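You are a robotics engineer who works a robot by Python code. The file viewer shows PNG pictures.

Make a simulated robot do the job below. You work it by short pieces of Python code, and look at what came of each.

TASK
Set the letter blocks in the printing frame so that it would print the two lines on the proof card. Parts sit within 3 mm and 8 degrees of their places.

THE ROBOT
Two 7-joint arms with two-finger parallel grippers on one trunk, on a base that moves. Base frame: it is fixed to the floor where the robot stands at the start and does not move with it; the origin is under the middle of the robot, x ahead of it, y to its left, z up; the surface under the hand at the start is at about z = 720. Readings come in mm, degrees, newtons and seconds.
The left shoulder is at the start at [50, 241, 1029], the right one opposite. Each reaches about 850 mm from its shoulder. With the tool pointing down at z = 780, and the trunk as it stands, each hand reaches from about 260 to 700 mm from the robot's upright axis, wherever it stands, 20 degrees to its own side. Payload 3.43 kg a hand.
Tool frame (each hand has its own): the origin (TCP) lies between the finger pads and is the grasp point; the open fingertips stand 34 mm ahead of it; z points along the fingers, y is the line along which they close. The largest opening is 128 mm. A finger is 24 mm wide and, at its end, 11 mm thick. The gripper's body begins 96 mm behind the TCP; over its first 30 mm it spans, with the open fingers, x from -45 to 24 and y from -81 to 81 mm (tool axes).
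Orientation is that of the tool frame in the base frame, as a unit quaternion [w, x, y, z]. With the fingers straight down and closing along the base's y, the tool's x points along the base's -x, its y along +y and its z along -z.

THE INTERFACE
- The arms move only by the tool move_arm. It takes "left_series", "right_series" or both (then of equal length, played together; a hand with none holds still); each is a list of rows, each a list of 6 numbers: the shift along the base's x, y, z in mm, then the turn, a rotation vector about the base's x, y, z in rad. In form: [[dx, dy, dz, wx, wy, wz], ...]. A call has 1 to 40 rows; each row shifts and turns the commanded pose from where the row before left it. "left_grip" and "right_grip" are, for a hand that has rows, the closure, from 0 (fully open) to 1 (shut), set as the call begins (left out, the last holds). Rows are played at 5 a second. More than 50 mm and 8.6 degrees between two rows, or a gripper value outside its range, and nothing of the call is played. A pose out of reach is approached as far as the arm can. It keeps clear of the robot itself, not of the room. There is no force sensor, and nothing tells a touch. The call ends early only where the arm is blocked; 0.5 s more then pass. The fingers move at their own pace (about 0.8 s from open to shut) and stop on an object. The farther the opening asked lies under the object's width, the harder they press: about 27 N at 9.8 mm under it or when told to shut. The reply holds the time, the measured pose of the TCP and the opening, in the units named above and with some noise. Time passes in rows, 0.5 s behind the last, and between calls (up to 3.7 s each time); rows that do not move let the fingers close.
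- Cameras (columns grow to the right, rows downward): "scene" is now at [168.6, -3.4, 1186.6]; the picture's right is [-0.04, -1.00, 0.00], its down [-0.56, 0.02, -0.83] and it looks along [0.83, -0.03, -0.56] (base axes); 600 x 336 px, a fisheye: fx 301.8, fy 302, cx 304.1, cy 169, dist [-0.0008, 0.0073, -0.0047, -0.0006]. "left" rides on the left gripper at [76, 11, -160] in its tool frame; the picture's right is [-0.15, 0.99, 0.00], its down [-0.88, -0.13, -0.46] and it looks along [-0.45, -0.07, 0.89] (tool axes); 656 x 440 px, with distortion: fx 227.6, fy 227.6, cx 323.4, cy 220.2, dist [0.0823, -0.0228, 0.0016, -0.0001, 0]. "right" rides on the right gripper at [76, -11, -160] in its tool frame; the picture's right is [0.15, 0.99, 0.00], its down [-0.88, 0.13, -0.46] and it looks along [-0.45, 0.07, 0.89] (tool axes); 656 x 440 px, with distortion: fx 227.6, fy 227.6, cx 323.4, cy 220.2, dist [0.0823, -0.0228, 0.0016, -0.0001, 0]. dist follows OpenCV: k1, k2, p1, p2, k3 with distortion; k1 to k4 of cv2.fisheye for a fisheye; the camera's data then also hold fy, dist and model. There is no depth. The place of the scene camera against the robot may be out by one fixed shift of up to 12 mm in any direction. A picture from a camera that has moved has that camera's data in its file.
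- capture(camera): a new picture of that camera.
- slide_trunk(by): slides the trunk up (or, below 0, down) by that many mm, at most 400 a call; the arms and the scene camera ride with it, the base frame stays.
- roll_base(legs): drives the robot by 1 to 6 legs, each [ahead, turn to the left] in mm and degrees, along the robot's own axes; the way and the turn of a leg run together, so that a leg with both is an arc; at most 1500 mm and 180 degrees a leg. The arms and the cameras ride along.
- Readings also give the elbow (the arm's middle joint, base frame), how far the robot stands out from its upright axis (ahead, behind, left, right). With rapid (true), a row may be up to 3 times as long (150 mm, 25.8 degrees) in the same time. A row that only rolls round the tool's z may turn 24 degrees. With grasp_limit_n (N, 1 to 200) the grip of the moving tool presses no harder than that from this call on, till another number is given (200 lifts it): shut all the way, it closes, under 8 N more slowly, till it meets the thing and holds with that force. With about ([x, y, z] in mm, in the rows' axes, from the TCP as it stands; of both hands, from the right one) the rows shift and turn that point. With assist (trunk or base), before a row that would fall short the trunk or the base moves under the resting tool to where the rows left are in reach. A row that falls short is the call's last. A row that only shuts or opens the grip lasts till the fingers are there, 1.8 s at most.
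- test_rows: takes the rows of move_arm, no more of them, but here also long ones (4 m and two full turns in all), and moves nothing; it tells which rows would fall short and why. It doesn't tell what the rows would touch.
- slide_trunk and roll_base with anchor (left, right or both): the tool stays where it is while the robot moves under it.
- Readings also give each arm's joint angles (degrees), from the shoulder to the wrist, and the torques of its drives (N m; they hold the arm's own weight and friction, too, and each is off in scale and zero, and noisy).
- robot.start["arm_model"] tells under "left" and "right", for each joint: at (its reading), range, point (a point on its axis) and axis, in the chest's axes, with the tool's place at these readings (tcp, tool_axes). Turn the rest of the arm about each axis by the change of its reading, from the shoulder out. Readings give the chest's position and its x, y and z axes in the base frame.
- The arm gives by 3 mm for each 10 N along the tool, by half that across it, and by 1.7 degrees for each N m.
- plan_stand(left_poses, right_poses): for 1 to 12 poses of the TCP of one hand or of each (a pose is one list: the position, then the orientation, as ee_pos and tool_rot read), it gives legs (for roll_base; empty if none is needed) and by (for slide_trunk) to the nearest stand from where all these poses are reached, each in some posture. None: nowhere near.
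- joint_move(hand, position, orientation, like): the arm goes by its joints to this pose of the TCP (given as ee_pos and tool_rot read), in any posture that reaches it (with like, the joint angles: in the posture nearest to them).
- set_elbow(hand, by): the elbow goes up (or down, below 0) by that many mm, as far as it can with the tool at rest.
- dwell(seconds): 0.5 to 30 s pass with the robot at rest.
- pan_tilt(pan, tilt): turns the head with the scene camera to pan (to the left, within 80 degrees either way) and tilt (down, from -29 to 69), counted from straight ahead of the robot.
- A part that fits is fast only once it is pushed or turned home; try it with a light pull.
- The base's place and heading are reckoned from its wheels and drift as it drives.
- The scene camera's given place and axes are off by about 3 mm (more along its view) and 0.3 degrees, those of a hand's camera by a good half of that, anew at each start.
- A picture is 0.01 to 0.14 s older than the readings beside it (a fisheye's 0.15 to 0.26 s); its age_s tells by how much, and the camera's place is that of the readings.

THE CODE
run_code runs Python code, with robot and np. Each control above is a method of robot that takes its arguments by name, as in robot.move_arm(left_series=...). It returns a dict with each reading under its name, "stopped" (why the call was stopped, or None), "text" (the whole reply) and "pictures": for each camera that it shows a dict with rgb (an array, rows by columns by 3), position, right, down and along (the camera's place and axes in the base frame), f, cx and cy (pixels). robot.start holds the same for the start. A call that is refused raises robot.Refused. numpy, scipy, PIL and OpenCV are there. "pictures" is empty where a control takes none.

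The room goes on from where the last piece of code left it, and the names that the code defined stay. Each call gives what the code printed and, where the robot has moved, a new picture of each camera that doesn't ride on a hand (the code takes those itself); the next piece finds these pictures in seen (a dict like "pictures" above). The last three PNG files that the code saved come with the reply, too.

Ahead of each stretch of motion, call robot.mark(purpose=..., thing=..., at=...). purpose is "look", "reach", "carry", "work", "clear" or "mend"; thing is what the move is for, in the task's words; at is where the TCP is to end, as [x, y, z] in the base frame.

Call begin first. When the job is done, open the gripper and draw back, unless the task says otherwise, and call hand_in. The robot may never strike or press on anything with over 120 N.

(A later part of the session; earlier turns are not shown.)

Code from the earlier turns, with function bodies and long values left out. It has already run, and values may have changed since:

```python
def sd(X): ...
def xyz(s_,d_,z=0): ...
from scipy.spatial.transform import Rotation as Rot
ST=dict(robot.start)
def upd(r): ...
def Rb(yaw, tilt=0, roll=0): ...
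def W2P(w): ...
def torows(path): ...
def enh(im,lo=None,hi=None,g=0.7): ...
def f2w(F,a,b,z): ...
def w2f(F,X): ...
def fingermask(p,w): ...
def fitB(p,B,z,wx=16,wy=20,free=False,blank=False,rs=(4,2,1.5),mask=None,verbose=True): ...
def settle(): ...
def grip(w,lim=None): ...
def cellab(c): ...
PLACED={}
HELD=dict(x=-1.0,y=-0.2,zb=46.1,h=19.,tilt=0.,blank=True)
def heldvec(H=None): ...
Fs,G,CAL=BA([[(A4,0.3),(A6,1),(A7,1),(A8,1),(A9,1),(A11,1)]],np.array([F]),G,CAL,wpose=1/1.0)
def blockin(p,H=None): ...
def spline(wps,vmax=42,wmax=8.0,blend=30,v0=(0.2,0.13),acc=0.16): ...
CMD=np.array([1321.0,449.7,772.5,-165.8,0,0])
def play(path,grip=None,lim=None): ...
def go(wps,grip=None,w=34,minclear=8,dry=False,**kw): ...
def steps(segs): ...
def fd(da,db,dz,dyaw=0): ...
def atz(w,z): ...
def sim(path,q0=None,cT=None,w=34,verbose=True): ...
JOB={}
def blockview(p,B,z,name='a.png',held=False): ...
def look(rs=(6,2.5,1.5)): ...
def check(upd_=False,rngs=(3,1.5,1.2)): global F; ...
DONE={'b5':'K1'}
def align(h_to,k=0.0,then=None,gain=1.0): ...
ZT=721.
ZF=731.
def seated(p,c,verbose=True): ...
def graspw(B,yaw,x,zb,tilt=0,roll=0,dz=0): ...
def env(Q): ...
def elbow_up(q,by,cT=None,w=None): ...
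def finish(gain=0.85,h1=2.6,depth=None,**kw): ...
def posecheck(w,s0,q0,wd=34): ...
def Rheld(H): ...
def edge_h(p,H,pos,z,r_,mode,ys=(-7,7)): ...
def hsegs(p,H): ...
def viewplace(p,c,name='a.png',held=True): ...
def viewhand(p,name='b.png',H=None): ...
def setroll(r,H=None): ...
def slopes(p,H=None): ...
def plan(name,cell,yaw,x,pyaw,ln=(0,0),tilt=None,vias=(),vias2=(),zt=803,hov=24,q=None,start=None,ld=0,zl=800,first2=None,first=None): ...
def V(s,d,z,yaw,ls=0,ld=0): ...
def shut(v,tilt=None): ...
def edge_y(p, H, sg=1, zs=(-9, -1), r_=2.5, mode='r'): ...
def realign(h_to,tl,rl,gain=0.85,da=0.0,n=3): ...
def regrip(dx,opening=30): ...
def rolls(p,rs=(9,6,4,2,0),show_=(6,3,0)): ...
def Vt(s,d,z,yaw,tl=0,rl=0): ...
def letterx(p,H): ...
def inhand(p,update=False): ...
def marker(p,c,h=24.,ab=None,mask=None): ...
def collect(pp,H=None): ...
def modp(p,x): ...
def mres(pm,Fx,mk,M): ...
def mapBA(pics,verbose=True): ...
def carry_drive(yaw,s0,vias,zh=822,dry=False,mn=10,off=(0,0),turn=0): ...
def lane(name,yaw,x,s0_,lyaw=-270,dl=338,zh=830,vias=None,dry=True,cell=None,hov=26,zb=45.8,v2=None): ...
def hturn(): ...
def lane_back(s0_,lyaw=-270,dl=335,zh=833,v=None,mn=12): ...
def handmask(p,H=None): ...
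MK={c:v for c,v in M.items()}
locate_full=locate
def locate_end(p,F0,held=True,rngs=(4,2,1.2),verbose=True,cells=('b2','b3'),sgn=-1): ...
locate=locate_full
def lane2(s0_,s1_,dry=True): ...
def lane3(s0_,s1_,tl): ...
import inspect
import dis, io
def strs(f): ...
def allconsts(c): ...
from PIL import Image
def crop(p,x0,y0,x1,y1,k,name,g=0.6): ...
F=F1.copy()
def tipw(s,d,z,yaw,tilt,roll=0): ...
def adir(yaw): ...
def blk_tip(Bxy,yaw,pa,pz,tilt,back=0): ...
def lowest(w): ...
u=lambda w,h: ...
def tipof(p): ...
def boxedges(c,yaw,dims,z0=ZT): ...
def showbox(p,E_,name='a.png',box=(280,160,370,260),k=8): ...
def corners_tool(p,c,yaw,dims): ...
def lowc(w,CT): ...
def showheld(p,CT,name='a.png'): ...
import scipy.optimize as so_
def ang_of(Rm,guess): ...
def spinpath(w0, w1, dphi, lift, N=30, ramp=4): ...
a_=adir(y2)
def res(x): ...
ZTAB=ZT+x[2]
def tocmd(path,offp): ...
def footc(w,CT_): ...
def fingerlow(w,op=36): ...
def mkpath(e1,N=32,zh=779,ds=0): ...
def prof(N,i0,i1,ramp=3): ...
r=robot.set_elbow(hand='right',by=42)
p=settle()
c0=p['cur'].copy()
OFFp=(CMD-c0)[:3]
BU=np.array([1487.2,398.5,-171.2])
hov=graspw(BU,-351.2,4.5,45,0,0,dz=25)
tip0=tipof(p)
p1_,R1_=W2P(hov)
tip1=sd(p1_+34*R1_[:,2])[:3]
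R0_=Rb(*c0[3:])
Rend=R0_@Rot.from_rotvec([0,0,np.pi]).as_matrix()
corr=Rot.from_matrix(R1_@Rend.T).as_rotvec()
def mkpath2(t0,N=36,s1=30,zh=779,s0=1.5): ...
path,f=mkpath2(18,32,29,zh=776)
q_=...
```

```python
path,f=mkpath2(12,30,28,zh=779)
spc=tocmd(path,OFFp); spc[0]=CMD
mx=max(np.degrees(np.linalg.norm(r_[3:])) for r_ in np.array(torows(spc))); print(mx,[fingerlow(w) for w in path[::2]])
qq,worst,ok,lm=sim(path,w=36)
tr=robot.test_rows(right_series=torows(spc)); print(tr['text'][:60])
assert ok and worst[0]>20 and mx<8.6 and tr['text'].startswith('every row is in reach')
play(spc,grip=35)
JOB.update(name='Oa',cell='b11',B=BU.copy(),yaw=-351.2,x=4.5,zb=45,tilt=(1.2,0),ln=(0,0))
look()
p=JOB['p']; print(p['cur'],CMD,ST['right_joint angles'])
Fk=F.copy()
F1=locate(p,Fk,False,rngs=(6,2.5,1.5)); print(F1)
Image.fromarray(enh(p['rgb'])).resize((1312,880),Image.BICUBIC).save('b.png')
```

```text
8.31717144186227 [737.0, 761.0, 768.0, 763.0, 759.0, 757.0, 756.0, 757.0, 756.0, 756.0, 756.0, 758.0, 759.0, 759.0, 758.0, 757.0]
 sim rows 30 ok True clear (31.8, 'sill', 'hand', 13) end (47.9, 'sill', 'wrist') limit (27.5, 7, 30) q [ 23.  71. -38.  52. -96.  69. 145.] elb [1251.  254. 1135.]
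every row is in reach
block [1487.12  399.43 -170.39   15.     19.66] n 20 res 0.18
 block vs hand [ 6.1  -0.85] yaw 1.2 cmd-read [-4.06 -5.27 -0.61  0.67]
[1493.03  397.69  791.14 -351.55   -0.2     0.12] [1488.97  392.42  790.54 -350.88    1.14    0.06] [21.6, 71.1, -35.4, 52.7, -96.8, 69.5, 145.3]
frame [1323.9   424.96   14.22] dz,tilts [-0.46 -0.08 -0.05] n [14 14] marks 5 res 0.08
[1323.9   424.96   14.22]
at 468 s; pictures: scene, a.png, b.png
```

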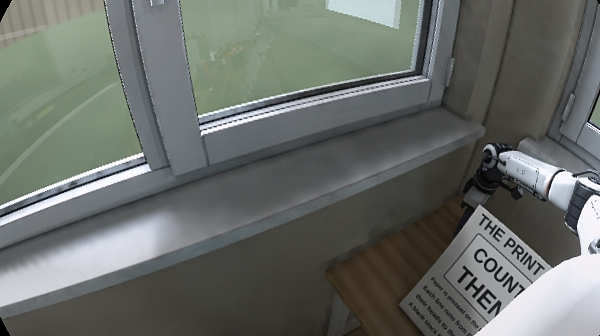

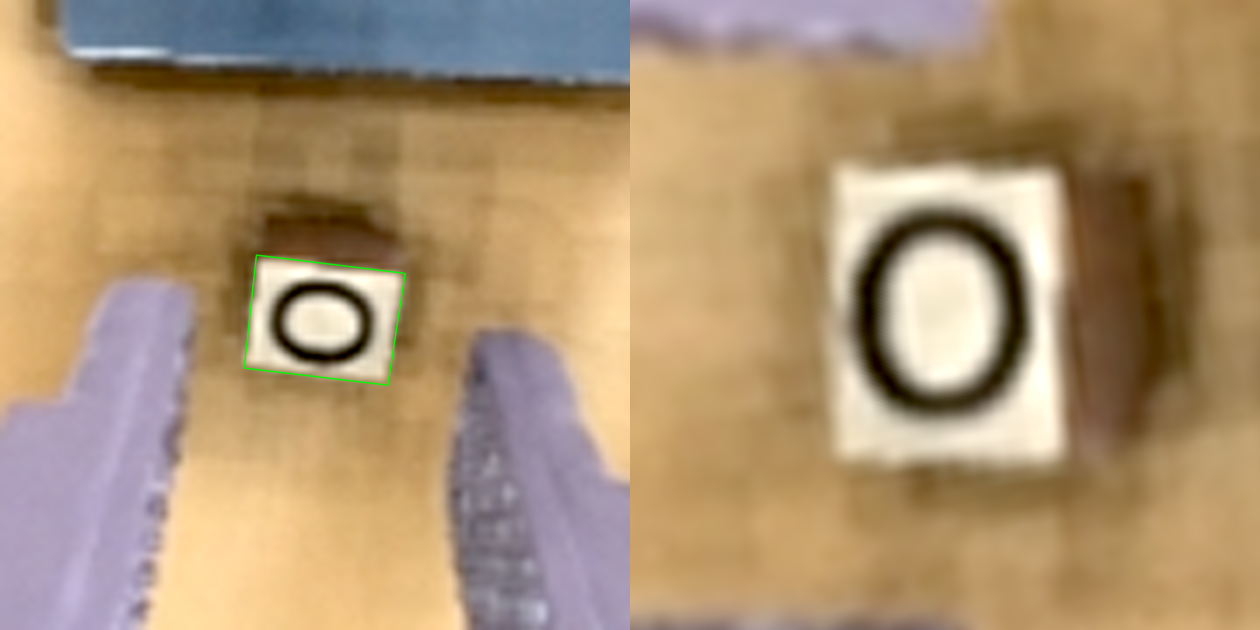

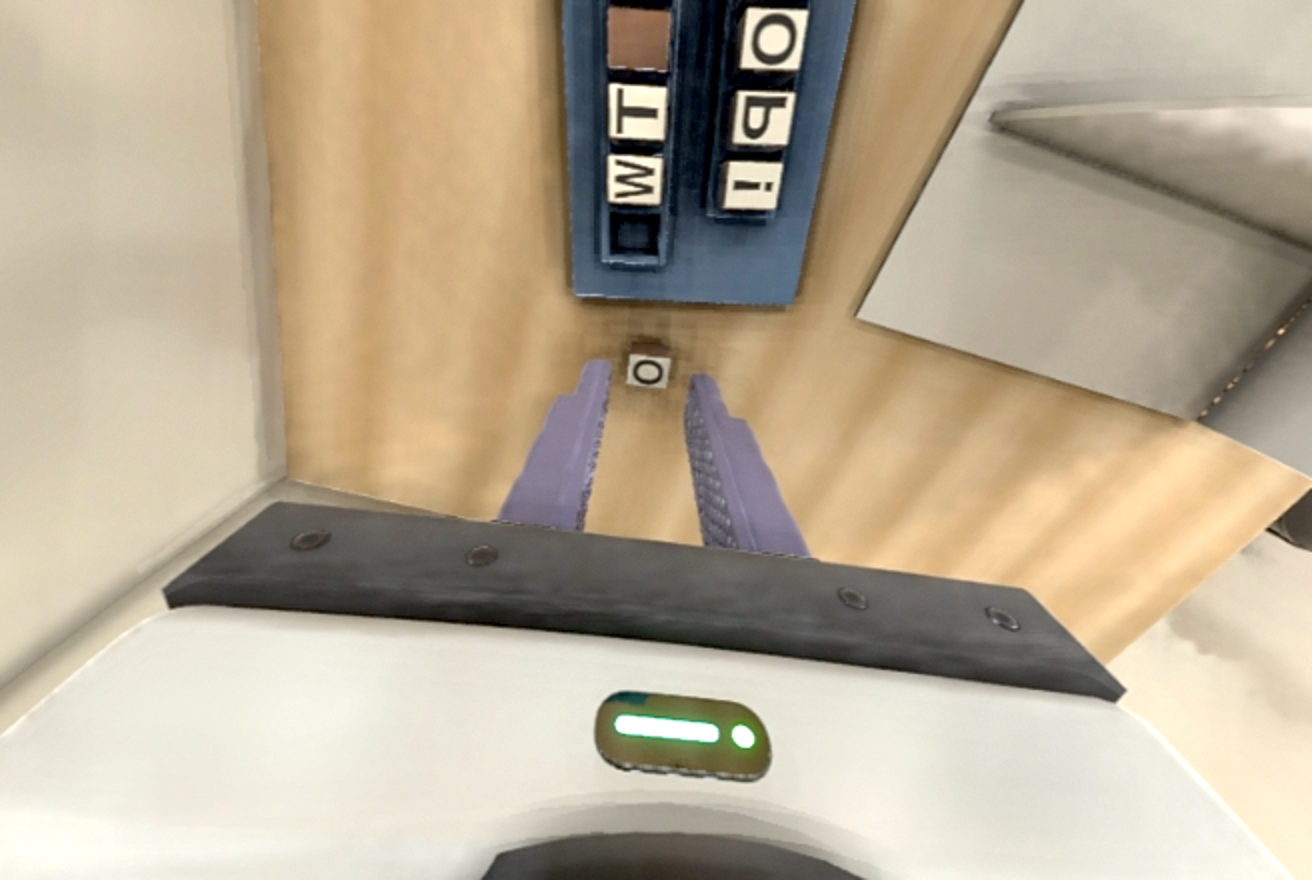

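```python
F=F1.copy()
B_=JOB['B']; print(B_)
gw=graspw(B_,-350.4,5.3,46.2,0,0)
dl=gw-p['cur']; dl[4:]=0; print(dl)
robot.mark(purpose="mend", thing="letter block O, gripped upright again", at=xyz(*gw[:3]).tolist())
play(np.array([CMD+np.r_[dl[:2]*min(1,1.6*x),dl[2]*x,dl[3]*min(1,1.6*x),0,0] for x in (0,.2,.55,.85,1)]))
p=settle()
m=fingermask(p,ST['right_gripper_width'])
Bn=fitB(p,B_[:3],ZT+24,15,20,blank=False,rs=(3,1.5),mask=m)
t,Rt=p['tool']; v=Rt.T@(xyz(Bn[0],Bn[1],ZT)-t); print('foot in tool',v,p['cur'])
JOB['pg']=p
if abs(v[1])<2.6 and 2.8<v[0]<8 and 43.5<v[2]<48:
    print(shut(v))
else: blockview(p,Bn) if False else None
```

```text
[1487.12  399.43 -170.39]
[ -0.68   0.86 -23.94   1.15   0.     0.  ]
block [1485.22  382.2  -168.13   14.98   20.  ] n 7 res 0.23
foot in tool [ 6.27 16.35 46.89] [1494.06  397.32  767.89 -350.47   -0.07   -0.02]
at 469 s; pictures: scene
```

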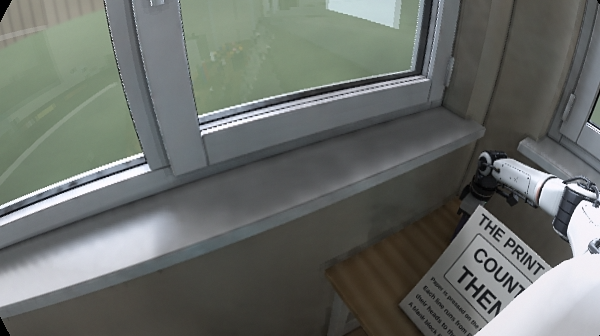

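```python
showbox(p,boxedges(B_[:2],B_[2],(15,20,24)))
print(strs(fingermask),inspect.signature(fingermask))
Bn=fitB(p,B_[:3],ZT+24,15,20,blank=False,rs=(3,1.5))
v=Rt.T@(xyz(Bn[0],Bn[1],ZT)-t); print(v)
```

```text
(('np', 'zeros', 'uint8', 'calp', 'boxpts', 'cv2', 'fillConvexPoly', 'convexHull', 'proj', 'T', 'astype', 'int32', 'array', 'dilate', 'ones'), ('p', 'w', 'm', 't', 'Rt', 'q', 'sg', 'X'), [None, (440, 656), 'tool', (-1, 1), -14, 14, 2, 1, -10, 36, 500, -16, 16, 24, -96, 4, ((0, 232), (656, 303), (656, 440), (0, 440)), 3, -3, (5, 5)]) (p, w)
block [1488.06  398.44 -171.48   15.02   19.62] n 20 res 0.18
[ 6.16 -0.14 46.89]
at 469 s; pictures: a.png
```

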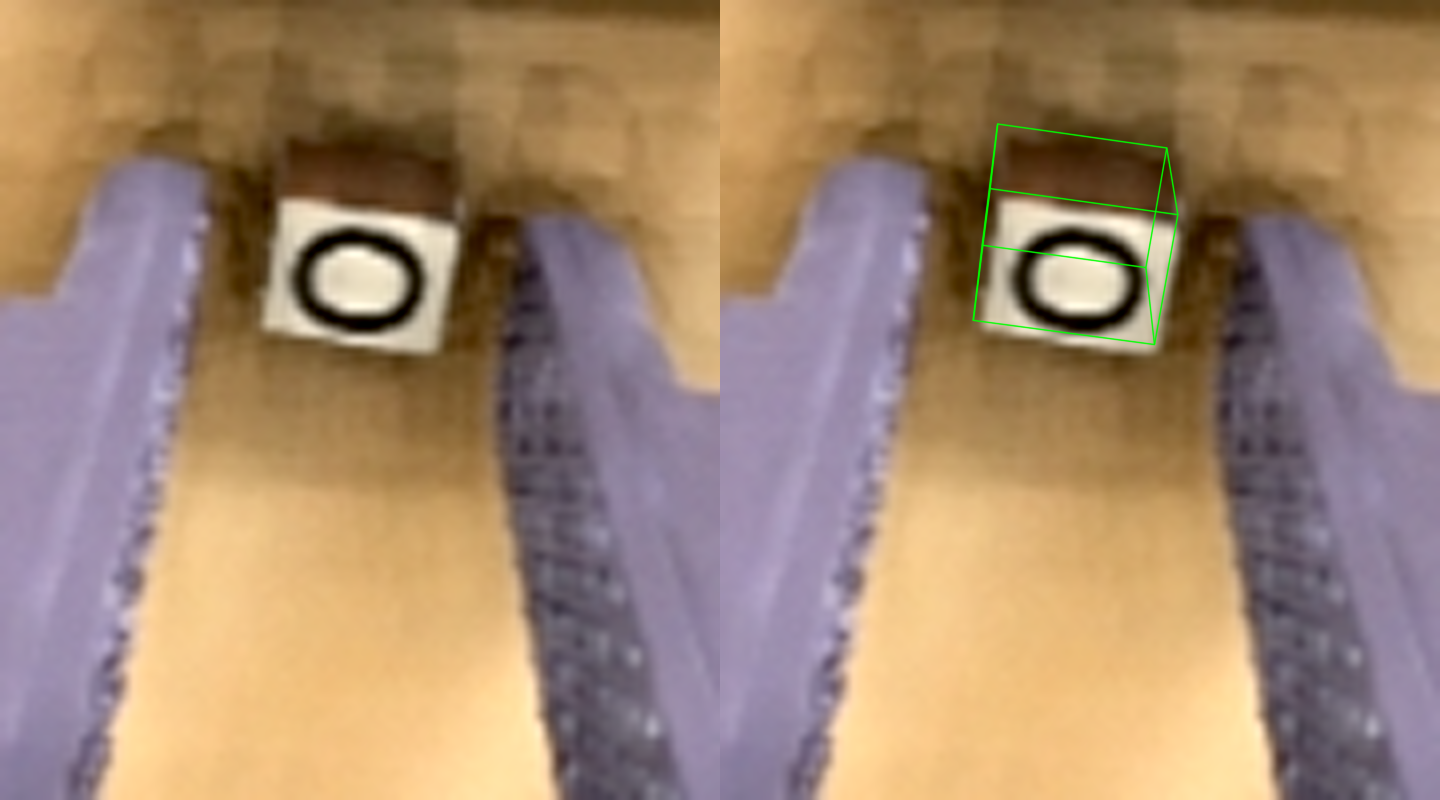

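```python
print(shut(v)); p=JOB['ph']; print(HELD, letterx(p,HELD), p['cur'], CMD)
```

```text
grip t 470.0 w 19.6 None
 in hand: far top -0.30 (19) near top -0.10 (31) foot -1.80 (1) -> -0.20
 slopes near,far,foot [(-0.6, 28), (0.0, 15), (1.7, 1)]
 held {'x': np.float64(5.956237742006924), 'y': 0.0, 'zb': 46.887596397248146, 'h': 24.0, 'tilt': 0.0674809812912624, 'blank': False}
None
{'x': np.float64(5.956237742006924), 'y': 0.0, 'zb': 46.887596397248146, 'h': 24.0, 'tilt': 0.0674809812912624, 'blank': False} (np.float64(-0.5522675576121073), np.float64(-0.22968546839084245)) [1494.05  397.34  767.79 -350.45   -0.06   -0.  ] [1488.29  393.28  766.59 -349.73    1.14    0.06]
at 470 s; pictures: scene, b.png
```

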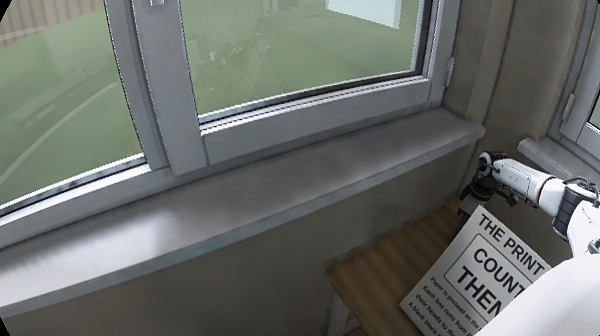

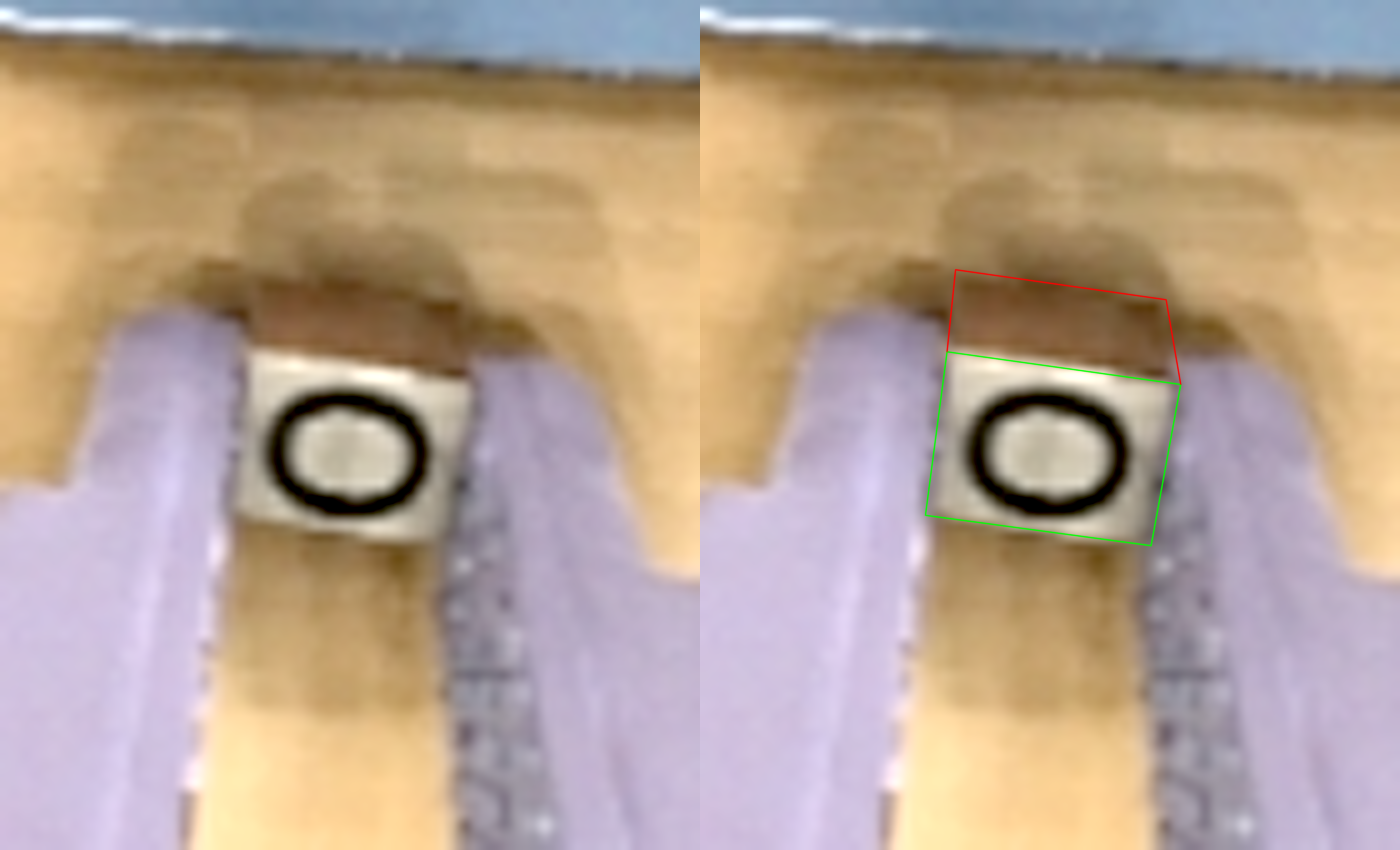

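```python
_loc_raw=locate_full
def locate(p,F0,held=True,rngs=(5,2.5,2),verbose=True):
    try: Fn=_loc_raw(p,F0,held,rngs=rngs,verbose=verbose)
    except Exception as e:
        print('fit failed',e); Fn=None
    if Fn is None or np.hypot(*(np.array(Fn[:2])-F0[:2]))>4 or abs(Fn[2]-F0[2])>1:
        print('FIT REJECTED',Fn); p['bad']=True; p['F']=np.array(F0); p['tool2']=p['tool']; return np.array(F0)
    return Fn
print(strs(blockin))
a11,b11_=cellab('b11'); print(a11,b11_)
yawp=-360+F[2]
tgt_foot=sd(f2w(F,a11+2.0,b11_,G[0]+6))[:3]; print(tgt_foot)
Rm=Rb(yawp,0,0); tg=np.r_[sd(xyz(*tgt_foot)-Rm@heldvec(HELD))[:3],yawp,0,0]; print(tg)
dl=tg-p['cur']; dl[4:]=0
e_=CMD+dl
w1=CMD+np.r_[-3,0,31,1,0,0]
w2=e_+np.r_[6,-1.5,7,0,0,0]
path=spline([CMD.copy(),w1,w2,e_],blend=10)
off=CMD-p['cur']
for w in path:
    p_,R_=W2P(w-off); print(np.round(w2f(F,p_+R_@heldvec(HELD)),1),end=' ')
go([w1,w2,e_],w=20,minclear=15,dry=True,blend=10)
```

```text
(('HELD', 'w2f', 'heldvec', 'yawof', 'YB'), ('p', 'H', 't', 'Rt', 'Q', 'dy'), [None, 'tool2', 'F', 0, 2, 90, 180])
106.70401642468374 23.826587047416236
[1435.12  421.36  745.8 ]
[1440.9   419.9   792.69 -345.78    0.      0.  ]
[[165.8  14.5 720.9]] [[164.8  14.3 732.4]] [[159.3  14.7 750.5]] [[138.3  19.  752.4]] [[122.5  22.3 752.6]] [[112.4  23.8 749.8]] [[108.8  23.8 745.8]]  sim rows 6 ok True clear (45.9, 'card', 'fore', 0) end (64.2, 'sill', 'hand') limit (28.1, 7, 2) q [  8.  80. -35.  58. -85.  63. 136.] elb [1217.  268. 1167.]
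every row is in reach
at 470 s; pictures: scene
```

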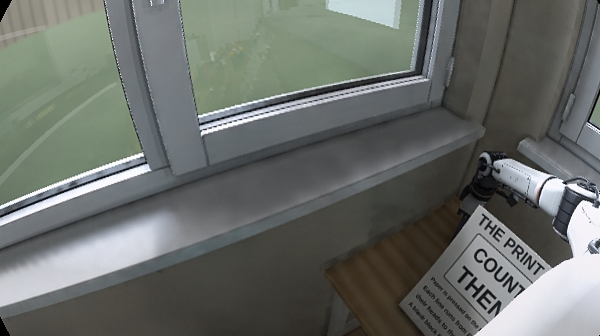

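```python
robot.mark(purpose="carry", thing="letter block O into its pocket in the printing frame", at=xyz(tg[0]-2,tg[1]+.5,ZF+HELD['zb']).tolist())
go([w1,w2,e_],w=20,minclear=15,blend=10)
p=check(False,(5,2,1.2)); print(F,p.get('bad'),p['cur'])
```

```text
sim rows 6 ok True clear (45.9, 'card', 'fore', 0) end (64.2, 'sill', 'hand') limit (28.1, 7, 2) q [  8.  80. -35.  58. -85.  63. 136.] elb [1217.  268. 1167.]
 t 471.7 at [1438.2  420.4  790.  -345.5   -0.    -0.1] w 19.5 q [8.1, 78.9, -34.2, 55.9, -84.5, 62.5, 134.9] elb [1218.  267. 1165.] chest [1136. -275. 1232.] clear 59.6 ('sill', 'hand')
FIT REJECTED [1282.76  435.04   14.35]
 in hand: far top -0.10 (23) near top 0.20 (40) foot -0.50 (8) -> 0.05
 ERR a,b,h,yaw [0.75 0.42 4.3  0.28] cmd-read [-4.63 -4.85  0.5   0.44] tq [3.79, 12.07, 5.16, -0.88, 0.06, -0.04, -0.01]
[1323.9   424.96   14.22] True [1439.77  420.68  790.99 -345.5    -0.05   -0.11]
at 472 s; pictures: scene, a.png
```

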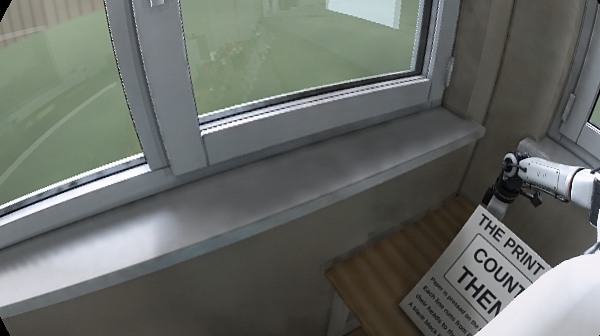

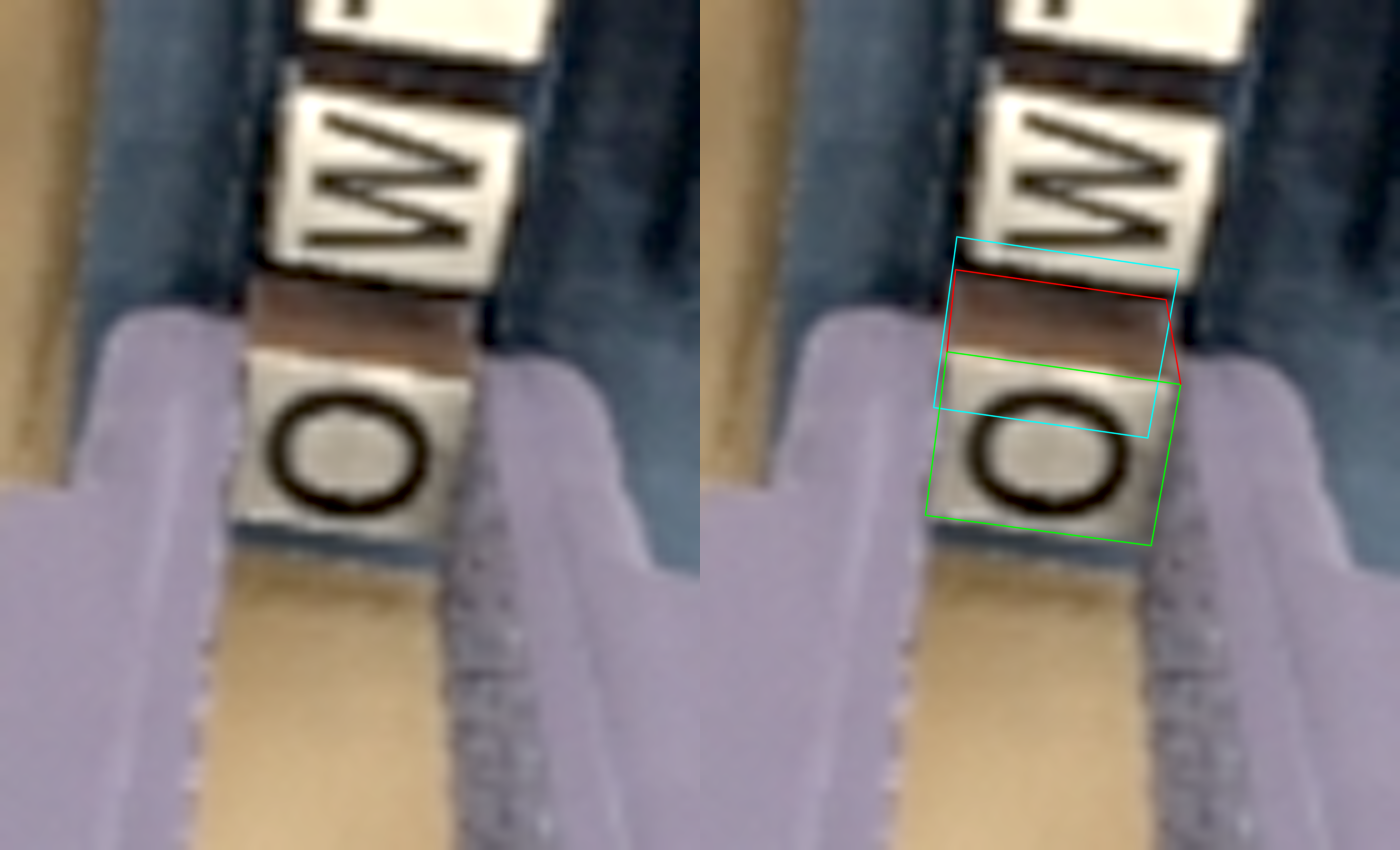

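```python
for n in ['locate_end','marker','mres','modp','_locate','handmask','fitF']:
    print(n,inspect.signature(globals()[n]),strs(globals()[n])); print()
print({k:np.round(v,2) for k,v in MK.items()})
dis.dis(locate_full)
```

```text
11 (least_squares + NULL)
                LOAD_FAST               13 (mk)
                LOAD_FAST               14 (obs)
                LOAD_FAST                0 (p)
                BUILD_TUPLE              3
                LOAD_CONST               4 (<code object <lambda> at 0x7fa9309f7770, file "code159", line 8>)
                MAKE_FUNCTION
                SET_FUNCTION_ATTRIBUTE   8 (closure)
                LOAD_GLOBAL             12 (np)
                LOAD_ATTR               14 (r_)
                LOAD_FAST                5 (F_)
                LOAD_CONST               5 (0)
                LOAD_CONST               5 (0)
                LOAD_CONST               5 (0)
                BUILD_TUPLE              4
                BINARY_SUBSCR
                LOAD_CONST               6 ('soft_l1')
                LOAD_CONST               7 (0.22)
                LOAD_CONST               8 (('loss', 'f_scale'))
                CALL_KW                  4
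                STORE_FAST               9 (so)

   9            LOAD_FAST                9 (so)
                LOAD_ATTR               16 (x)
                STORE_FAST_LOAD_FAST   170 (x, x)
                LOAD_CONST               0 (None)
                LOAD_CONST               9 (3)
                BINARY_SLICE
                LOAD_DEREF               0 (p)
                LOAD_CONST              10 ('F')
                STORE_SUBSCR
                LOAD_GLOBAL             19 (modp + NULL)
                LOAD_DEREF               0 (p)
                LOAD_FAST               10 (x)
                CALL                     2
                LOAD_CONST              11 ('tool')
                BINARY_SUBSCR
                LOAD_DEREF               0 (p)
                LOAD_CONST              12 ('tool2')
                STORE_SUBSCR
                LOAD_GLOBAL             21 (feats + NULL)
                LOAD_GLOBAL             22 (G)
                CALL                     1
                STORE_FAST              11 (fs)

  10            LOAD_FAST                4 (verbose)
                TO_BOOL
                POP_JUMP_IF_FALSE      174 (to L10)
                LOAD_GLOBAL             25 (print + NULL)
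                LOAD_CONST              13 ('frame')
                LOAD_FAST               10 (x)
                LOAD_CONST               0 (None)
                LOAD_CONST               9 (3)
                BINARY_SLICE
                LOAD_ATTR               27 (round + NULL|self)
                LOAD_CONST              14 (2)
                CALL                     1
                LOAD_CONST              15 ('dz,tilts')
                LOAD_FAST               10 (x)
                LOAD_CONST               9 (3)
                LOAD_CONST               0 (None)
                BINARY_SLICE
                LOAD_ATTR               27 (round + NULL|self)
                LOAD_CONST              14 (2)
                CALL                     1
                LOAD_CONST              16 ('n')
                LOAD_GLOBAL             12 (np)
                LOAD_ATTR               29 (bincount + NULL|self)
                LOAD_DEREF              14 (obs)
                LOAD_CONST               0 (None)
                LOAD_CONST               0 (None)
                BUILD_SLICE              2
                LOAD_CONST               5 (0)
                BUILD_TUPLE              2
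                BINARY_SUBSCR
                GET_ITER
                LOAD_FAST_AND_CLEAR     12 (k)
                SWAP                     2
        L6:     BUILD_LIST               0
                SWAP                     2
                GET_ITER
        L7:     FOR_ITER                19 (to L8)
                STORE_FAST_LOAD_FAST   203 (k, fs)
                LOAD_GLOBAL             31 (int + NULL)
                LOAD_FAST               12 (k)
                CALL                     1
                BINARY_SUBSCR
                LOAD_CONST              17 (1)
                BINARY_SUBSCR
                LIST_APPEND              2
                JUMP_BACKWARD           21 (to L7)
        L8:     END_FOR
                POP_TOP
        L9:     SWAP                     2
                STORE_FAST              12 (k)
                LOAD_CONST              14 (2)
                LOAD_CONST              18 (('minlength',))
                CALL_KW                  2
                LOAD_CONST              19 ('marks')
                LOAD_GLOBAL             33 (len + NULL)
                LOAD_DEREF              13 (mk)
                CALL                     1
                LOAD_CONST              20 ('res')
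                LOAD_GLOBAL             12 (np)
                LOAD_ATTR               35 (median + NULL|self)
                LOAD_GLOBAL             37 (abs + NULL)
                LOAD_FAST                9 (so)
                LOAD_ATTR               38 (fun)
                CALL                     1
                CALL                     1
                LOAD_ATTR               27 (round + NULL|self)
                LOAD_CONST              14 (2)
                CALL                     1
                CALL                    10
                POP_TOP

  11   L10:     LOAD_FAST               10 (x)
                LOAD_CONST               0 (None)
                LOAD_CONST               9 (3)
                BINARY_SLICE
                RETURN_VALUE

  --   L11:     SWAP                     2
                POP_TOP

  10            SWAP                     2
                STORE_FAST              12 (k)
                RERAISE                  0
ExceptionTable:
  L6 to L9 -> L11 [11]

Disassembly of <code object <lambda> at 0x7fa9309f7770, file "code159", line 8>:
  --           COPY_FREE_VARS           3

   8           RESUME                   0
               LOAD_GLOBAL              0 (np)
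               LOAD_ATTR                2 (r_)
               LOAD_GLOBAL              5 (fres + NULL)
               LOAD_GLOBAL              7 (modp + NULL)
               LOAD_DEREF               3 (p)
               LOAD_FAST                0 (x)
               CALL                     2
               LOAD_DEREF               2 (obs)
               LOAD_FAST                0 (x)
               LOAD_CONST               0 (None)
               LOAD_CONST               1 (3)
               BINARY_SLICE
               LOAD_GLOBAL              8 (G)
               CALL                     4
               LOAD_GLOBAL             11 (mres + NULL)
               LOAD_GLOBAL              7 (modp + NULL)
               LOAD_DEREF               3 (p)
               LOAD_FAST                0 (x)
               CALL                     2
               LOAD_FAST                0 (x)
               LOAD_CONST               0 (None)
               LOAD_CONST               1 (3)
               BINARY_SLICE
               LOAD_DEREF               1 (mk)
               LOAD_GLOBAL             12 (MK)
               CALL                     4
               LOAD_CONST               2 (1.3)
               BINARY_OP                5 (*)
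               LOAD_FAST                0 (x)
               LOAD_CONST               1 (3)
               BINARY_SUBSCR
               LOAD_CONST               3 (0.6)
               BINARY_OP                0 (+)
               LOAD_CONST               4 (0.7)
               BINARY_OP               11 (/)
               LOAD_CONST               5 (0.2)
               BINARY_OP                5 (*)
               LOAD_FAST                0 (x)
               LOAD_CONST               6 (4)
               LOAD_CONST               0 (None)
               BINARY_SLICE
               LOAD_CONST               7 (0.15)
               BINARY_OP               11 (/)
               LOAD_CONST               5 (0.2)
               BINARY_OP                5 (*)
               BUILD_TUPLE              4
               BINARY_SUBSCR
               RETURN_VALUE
at 472 s; pictures: none, as the robot has not moved
```

```python
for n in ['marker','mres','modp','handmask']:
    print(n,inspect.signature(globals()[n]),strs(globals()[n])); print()
print({k:np.round(v,2).tolist() for k,v in MK.items()})
s_=io.StringIO(); dis.dis(locate_full,file=s_,depth=0); L__=[l.split()[-3:] for l in s_.getvalue().splitlines()[:75] if l.strip()]
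print(' | '.join(' '.join(x) for x in L__))
```

```text
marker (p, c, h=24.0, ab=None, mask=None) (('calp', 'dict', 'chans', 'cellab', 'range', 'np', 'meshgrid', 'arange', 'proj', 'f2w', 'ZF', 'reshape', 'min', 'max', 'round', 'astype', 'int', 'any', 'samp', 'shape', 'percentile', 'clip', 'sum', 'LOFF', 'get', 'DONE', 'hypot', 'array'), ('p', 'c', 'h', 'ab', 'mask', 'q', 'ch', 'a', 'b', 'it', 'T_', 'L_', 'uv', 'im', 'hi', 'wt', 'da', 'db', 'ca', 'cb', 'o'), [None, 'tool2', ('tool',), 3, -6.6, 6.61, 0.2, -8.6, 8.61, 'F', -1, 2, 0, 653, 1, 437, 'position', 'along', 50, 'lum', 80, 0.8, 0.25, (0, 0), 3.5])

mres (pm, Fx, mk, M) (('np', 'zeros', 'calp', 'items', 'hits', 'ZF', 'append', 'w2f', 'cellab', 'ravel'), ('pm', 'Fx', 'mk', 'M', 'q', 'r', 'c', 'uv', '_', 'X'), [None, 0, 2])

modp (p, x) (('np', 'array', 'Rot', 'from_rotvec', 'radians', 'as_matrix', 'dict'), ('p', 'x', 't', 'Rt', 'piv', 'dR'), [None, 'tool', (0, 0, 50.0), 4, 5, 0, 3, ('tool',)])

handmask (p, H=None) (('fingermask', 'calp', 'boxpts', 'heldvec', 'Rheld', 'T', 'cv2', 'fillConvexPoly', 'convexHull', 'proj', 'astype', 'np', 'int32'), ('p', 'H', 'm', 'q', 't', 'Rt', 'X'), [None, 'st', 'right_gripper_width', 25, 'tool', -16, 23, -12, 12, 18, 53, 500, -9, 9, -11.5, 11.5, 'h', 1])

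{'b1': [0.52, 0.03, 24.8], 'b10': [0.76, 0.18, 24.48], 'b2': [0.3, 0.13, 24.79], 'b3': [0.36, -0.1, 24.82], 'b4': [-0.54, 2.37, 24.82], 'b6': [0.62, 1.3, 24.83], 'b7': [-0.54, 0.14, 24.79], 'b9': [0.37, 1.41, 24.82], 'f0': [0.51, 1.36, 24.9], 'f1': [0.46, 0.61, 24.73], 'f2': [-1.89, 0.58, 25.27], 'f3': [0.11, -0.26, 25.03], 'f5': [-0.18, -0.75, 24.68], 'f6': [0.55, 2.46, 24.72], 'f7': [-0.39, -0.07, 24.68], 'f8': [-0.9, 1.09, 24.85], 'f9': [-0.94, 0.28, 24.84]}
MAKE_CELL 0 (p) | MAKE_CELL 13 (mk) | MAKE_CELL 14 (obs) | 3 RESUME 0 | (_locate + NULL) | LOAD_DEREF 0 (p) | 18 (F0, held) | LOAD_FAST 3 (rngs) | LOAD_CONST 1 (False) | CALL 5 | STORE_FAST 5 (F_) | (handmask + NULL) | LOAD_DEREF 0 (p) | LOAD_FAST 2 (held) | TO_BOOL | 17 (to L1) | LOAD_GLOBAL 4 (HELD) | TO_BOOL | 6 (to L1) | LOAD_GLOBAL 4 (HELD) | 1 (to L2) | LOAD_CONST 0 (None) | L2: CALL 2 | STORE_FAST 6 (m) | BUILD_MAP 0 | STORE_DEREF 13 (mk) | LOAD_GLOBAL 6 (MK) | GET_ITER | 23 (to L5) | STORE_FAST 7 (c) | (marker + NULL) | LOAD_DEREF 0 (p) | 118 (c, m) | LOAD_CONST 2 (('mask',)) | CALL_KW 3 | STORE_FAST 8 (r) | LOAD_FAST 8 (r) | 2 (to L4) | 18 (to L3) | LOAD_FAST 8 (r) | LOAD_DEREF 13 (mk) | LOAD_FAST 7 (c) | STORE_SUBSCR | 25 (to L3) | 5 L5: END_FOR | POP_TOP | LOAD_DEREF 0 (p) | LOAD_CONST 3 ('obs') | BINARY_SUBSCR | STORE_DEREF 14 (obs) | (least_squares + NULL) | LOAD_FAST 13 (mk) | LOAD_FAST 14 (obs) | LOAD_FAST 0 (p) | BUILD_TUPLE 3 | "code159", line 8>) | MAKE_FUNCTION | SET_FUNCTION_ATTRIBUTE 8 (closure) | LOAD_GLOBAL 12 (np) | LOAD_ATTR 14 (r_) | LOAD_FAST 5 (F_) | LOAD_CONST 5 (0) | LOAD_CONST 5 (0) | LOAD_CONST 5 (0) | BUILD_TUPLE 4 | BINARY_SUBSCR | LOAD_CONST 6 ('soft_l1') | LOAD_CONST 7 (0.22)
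at 472 s; pictures: none, as the robot has not moved
```

```python
def locate(p,F0,held=True,rngs=None,verbose=True):
    F0=np.array(F0,float); p['F']=F0.copy(); p['tool2']=p['tool']; p['bad']=False
    m=handmask(p,HELD if (held and HELD) else None)
    x=np.r_[F0,0,0,0]; mk={}
    for it in range(2):
        mk={}
        for c in MK:
            r=marker(p,c,mask=m)
            if r is not None: mk[c]=r
        if len(mk)<4: break
        so=so_.least_squares(lambda x: np.r_[mres(modp(p,x),x[:3],mk,MK)*1.3,(x[3]+.6)/.7*.2,x[4:]/.15*.2,(x[:2]-F0[:2])/3*.2,(x[2]-F0[2])/.3*.2],x,loss='soft_l1',f_scale=.22)
        x=so.x; p['F']=x[:3]; p['tool2']=modp(p,x)['tool']
    if len(mk)<4 or np.hypot(*(x[:2]-F0[:2]))>4.5 or abs(x[2]-F0[2])>1:
        print('FIT REJECTED',x,len(mk)); p['bad']=True; p['F']=F0; p['tool2']=p['tool']; return F0
    print('frame',x.round(2),'marks',list(mk),'res',np.median(np.abs(so.fun)).round(2))
    return x[:3]
p=check(False); print(F,p['bad'],p['cur'])
```

```text
frame [1323.65  424.43   14.18   -1.05    0.01   -0.04] marks ['b6', 'b7', 'b9', 'f5', 'f6', 'f7', 'f8', 'f9'] res 0.08
 in hand: far top -0.10 (23) near top 0.20 (40) foot -0.50 (8) -> 0.05
 ERR a,b,h,yaw [0.87 0.93 3.24 0.32] cmd-read [-4.63 -4.85  0.5   0.44] tq [3.79, 12.07, 5.16, -0.88, 0.06, -0.04, -0.01]
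[1323.65  424.43   14.18] False [1439.77  420.68  790.99 -345.5    -0.05   -0.11]
at 472 s; pictures: a.png
```

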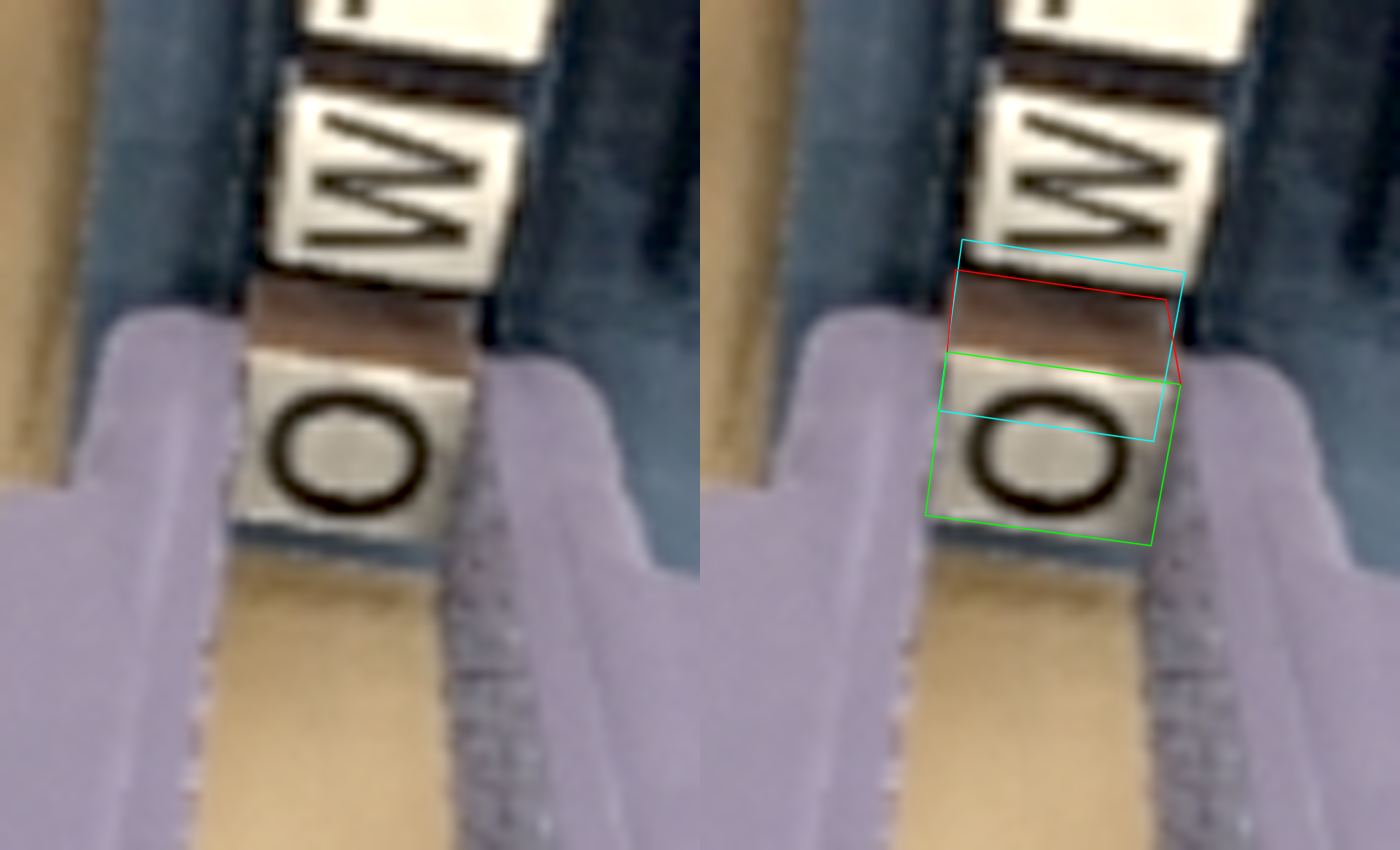

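```python
assert np.abs(JOB['p']['err'][:2]).max()<2
p=align(1.2,then=-4.0,gain=0.8); print(p['bad'],p['cur'],ST['right_gripper_width'])
```

```text
frame [1323.73  423.09   14.08   -1.22    0.02   -0.04] marks ['b6', 'b7', 'b9', 'f5', 'f6', 'f7', 'f8', 'f9'] res 0.06
 in hand: far top -0.10 (24) near top 0.20 (31) foot 1.50 (31) -> 0.05
 ERR a,b,h,yaw [ 1.09 -0.84 -3.05  0.34] cmd-read [-5.34 -2.42 -0.61  0.52] tq [3.74, 11.26, 5.04, -1.3, 0.07, -0.02, -0.08]
False [1439.62  417.7   784.86 -345.58   -0.04   -0.01] 19.5
at 473 s; pictures: scene, a.png
```

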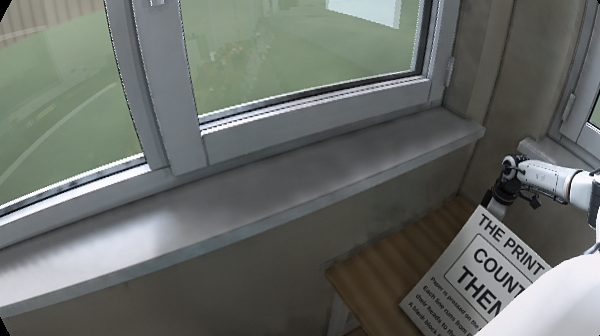

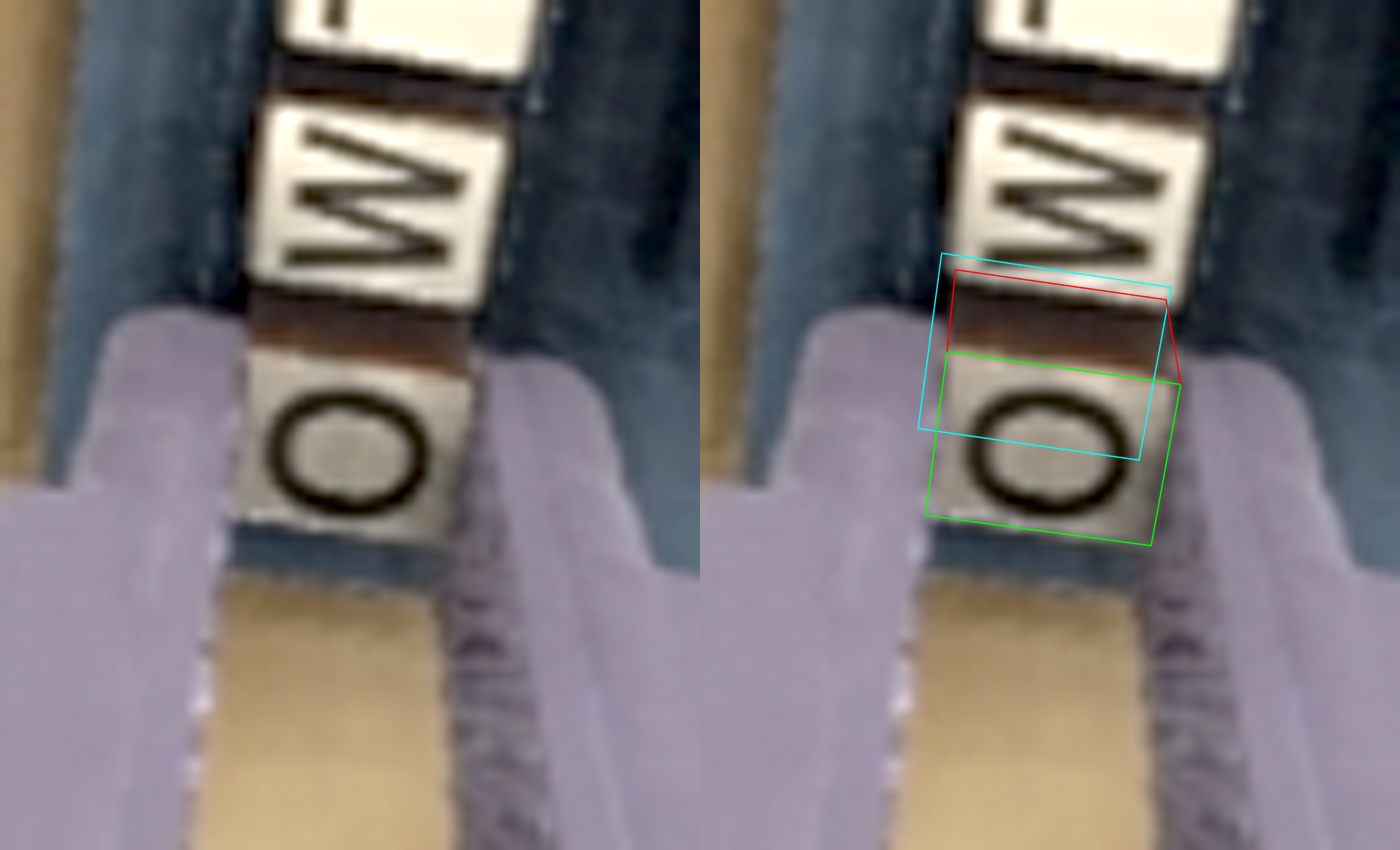

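```python
e=p['err']; assert np.abs(e[:2]).max()<2
steps([(fd(-e[0]*.5,-e[1]*.5,-10.0-e[2]),2)])
p=check(False); print(p['bad'],p['cur'],ST['right_gripper_width'])
```

```text
frame [1323.35  423.83   14.04   -0.91    0.01   -0.03] marks ['b6', 'b7', 'b9', 'f5', 'f6', 'f7', 'f8', 'f9'] res 0.07
 in hand: far top -0.10 (24) near top -0.50 (29) foot -1.80 (22) -> -0.30
 ERR a,b,h,yaw [-0.16 -0.61 -9.67  0.4 ] cmd-read [-4.29 -3.31 -0.62  0.5 ] tq [4.14, 11.58, 5.05, -1.06, -0.11, -0.02, -0.02]
False [1438.14  419.12  777.93 -345.56   -0.     -0.12] 19.5
at 474 s; pictures: scene, a.png
```

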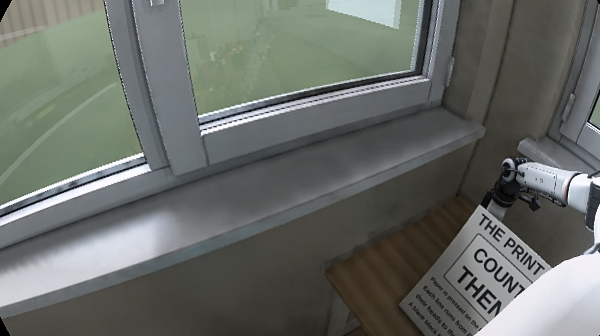

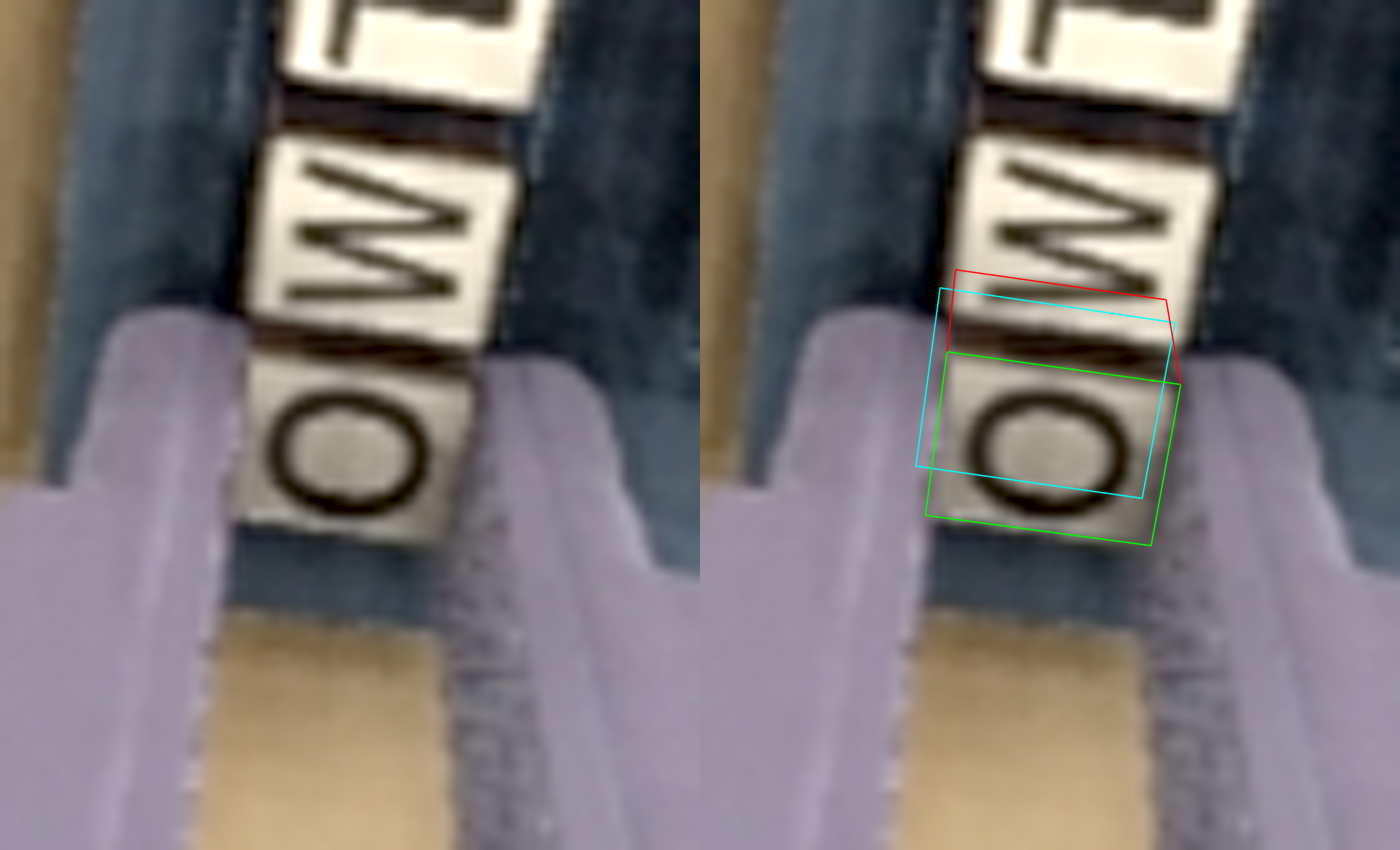

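```python
fin=Vt(1322,372,872,-262,0)
robot.mark(purpose="clear", thing="letter block O in the printing frame", at=xyz(*fin[:3]).tolist())
grip(44)
PLACED['b11']=24.0; DONE['b11']='Oa'
p=settle(); F=locate(p,F,False); pR=p
try: seated(p,'b11')
except Exception as ex: print(ex)
viewplace(p,'b11',held=False)
go([atz(CMD,812),Vt(1385,395,850,-310,0),fin],w=44,minclear=20,dry=True)
```

```text
grip t 474.3 w 43.5 None
frame [1323.35  423.89   14.16   -0.81    0.01   -0.03] marks ['b10', 'b6', 'b7', 'b9', 'f5', 'f6', 'f7', 'f8'] res 0.05
 seated b11 [-0.24 -0.2 ] turn -0.3
 sim rows 16 ok True clear (39.6, 'sill', 'hand', 8) end (51.6, 'card', 'hand') limit (32.4, 2, 16) q [ 12. 115. -72.  94. -54.  36.  49.] elb [1174.  256. 1342.]
every row is in reach
at 474 s; pictures: scene, a.png
```

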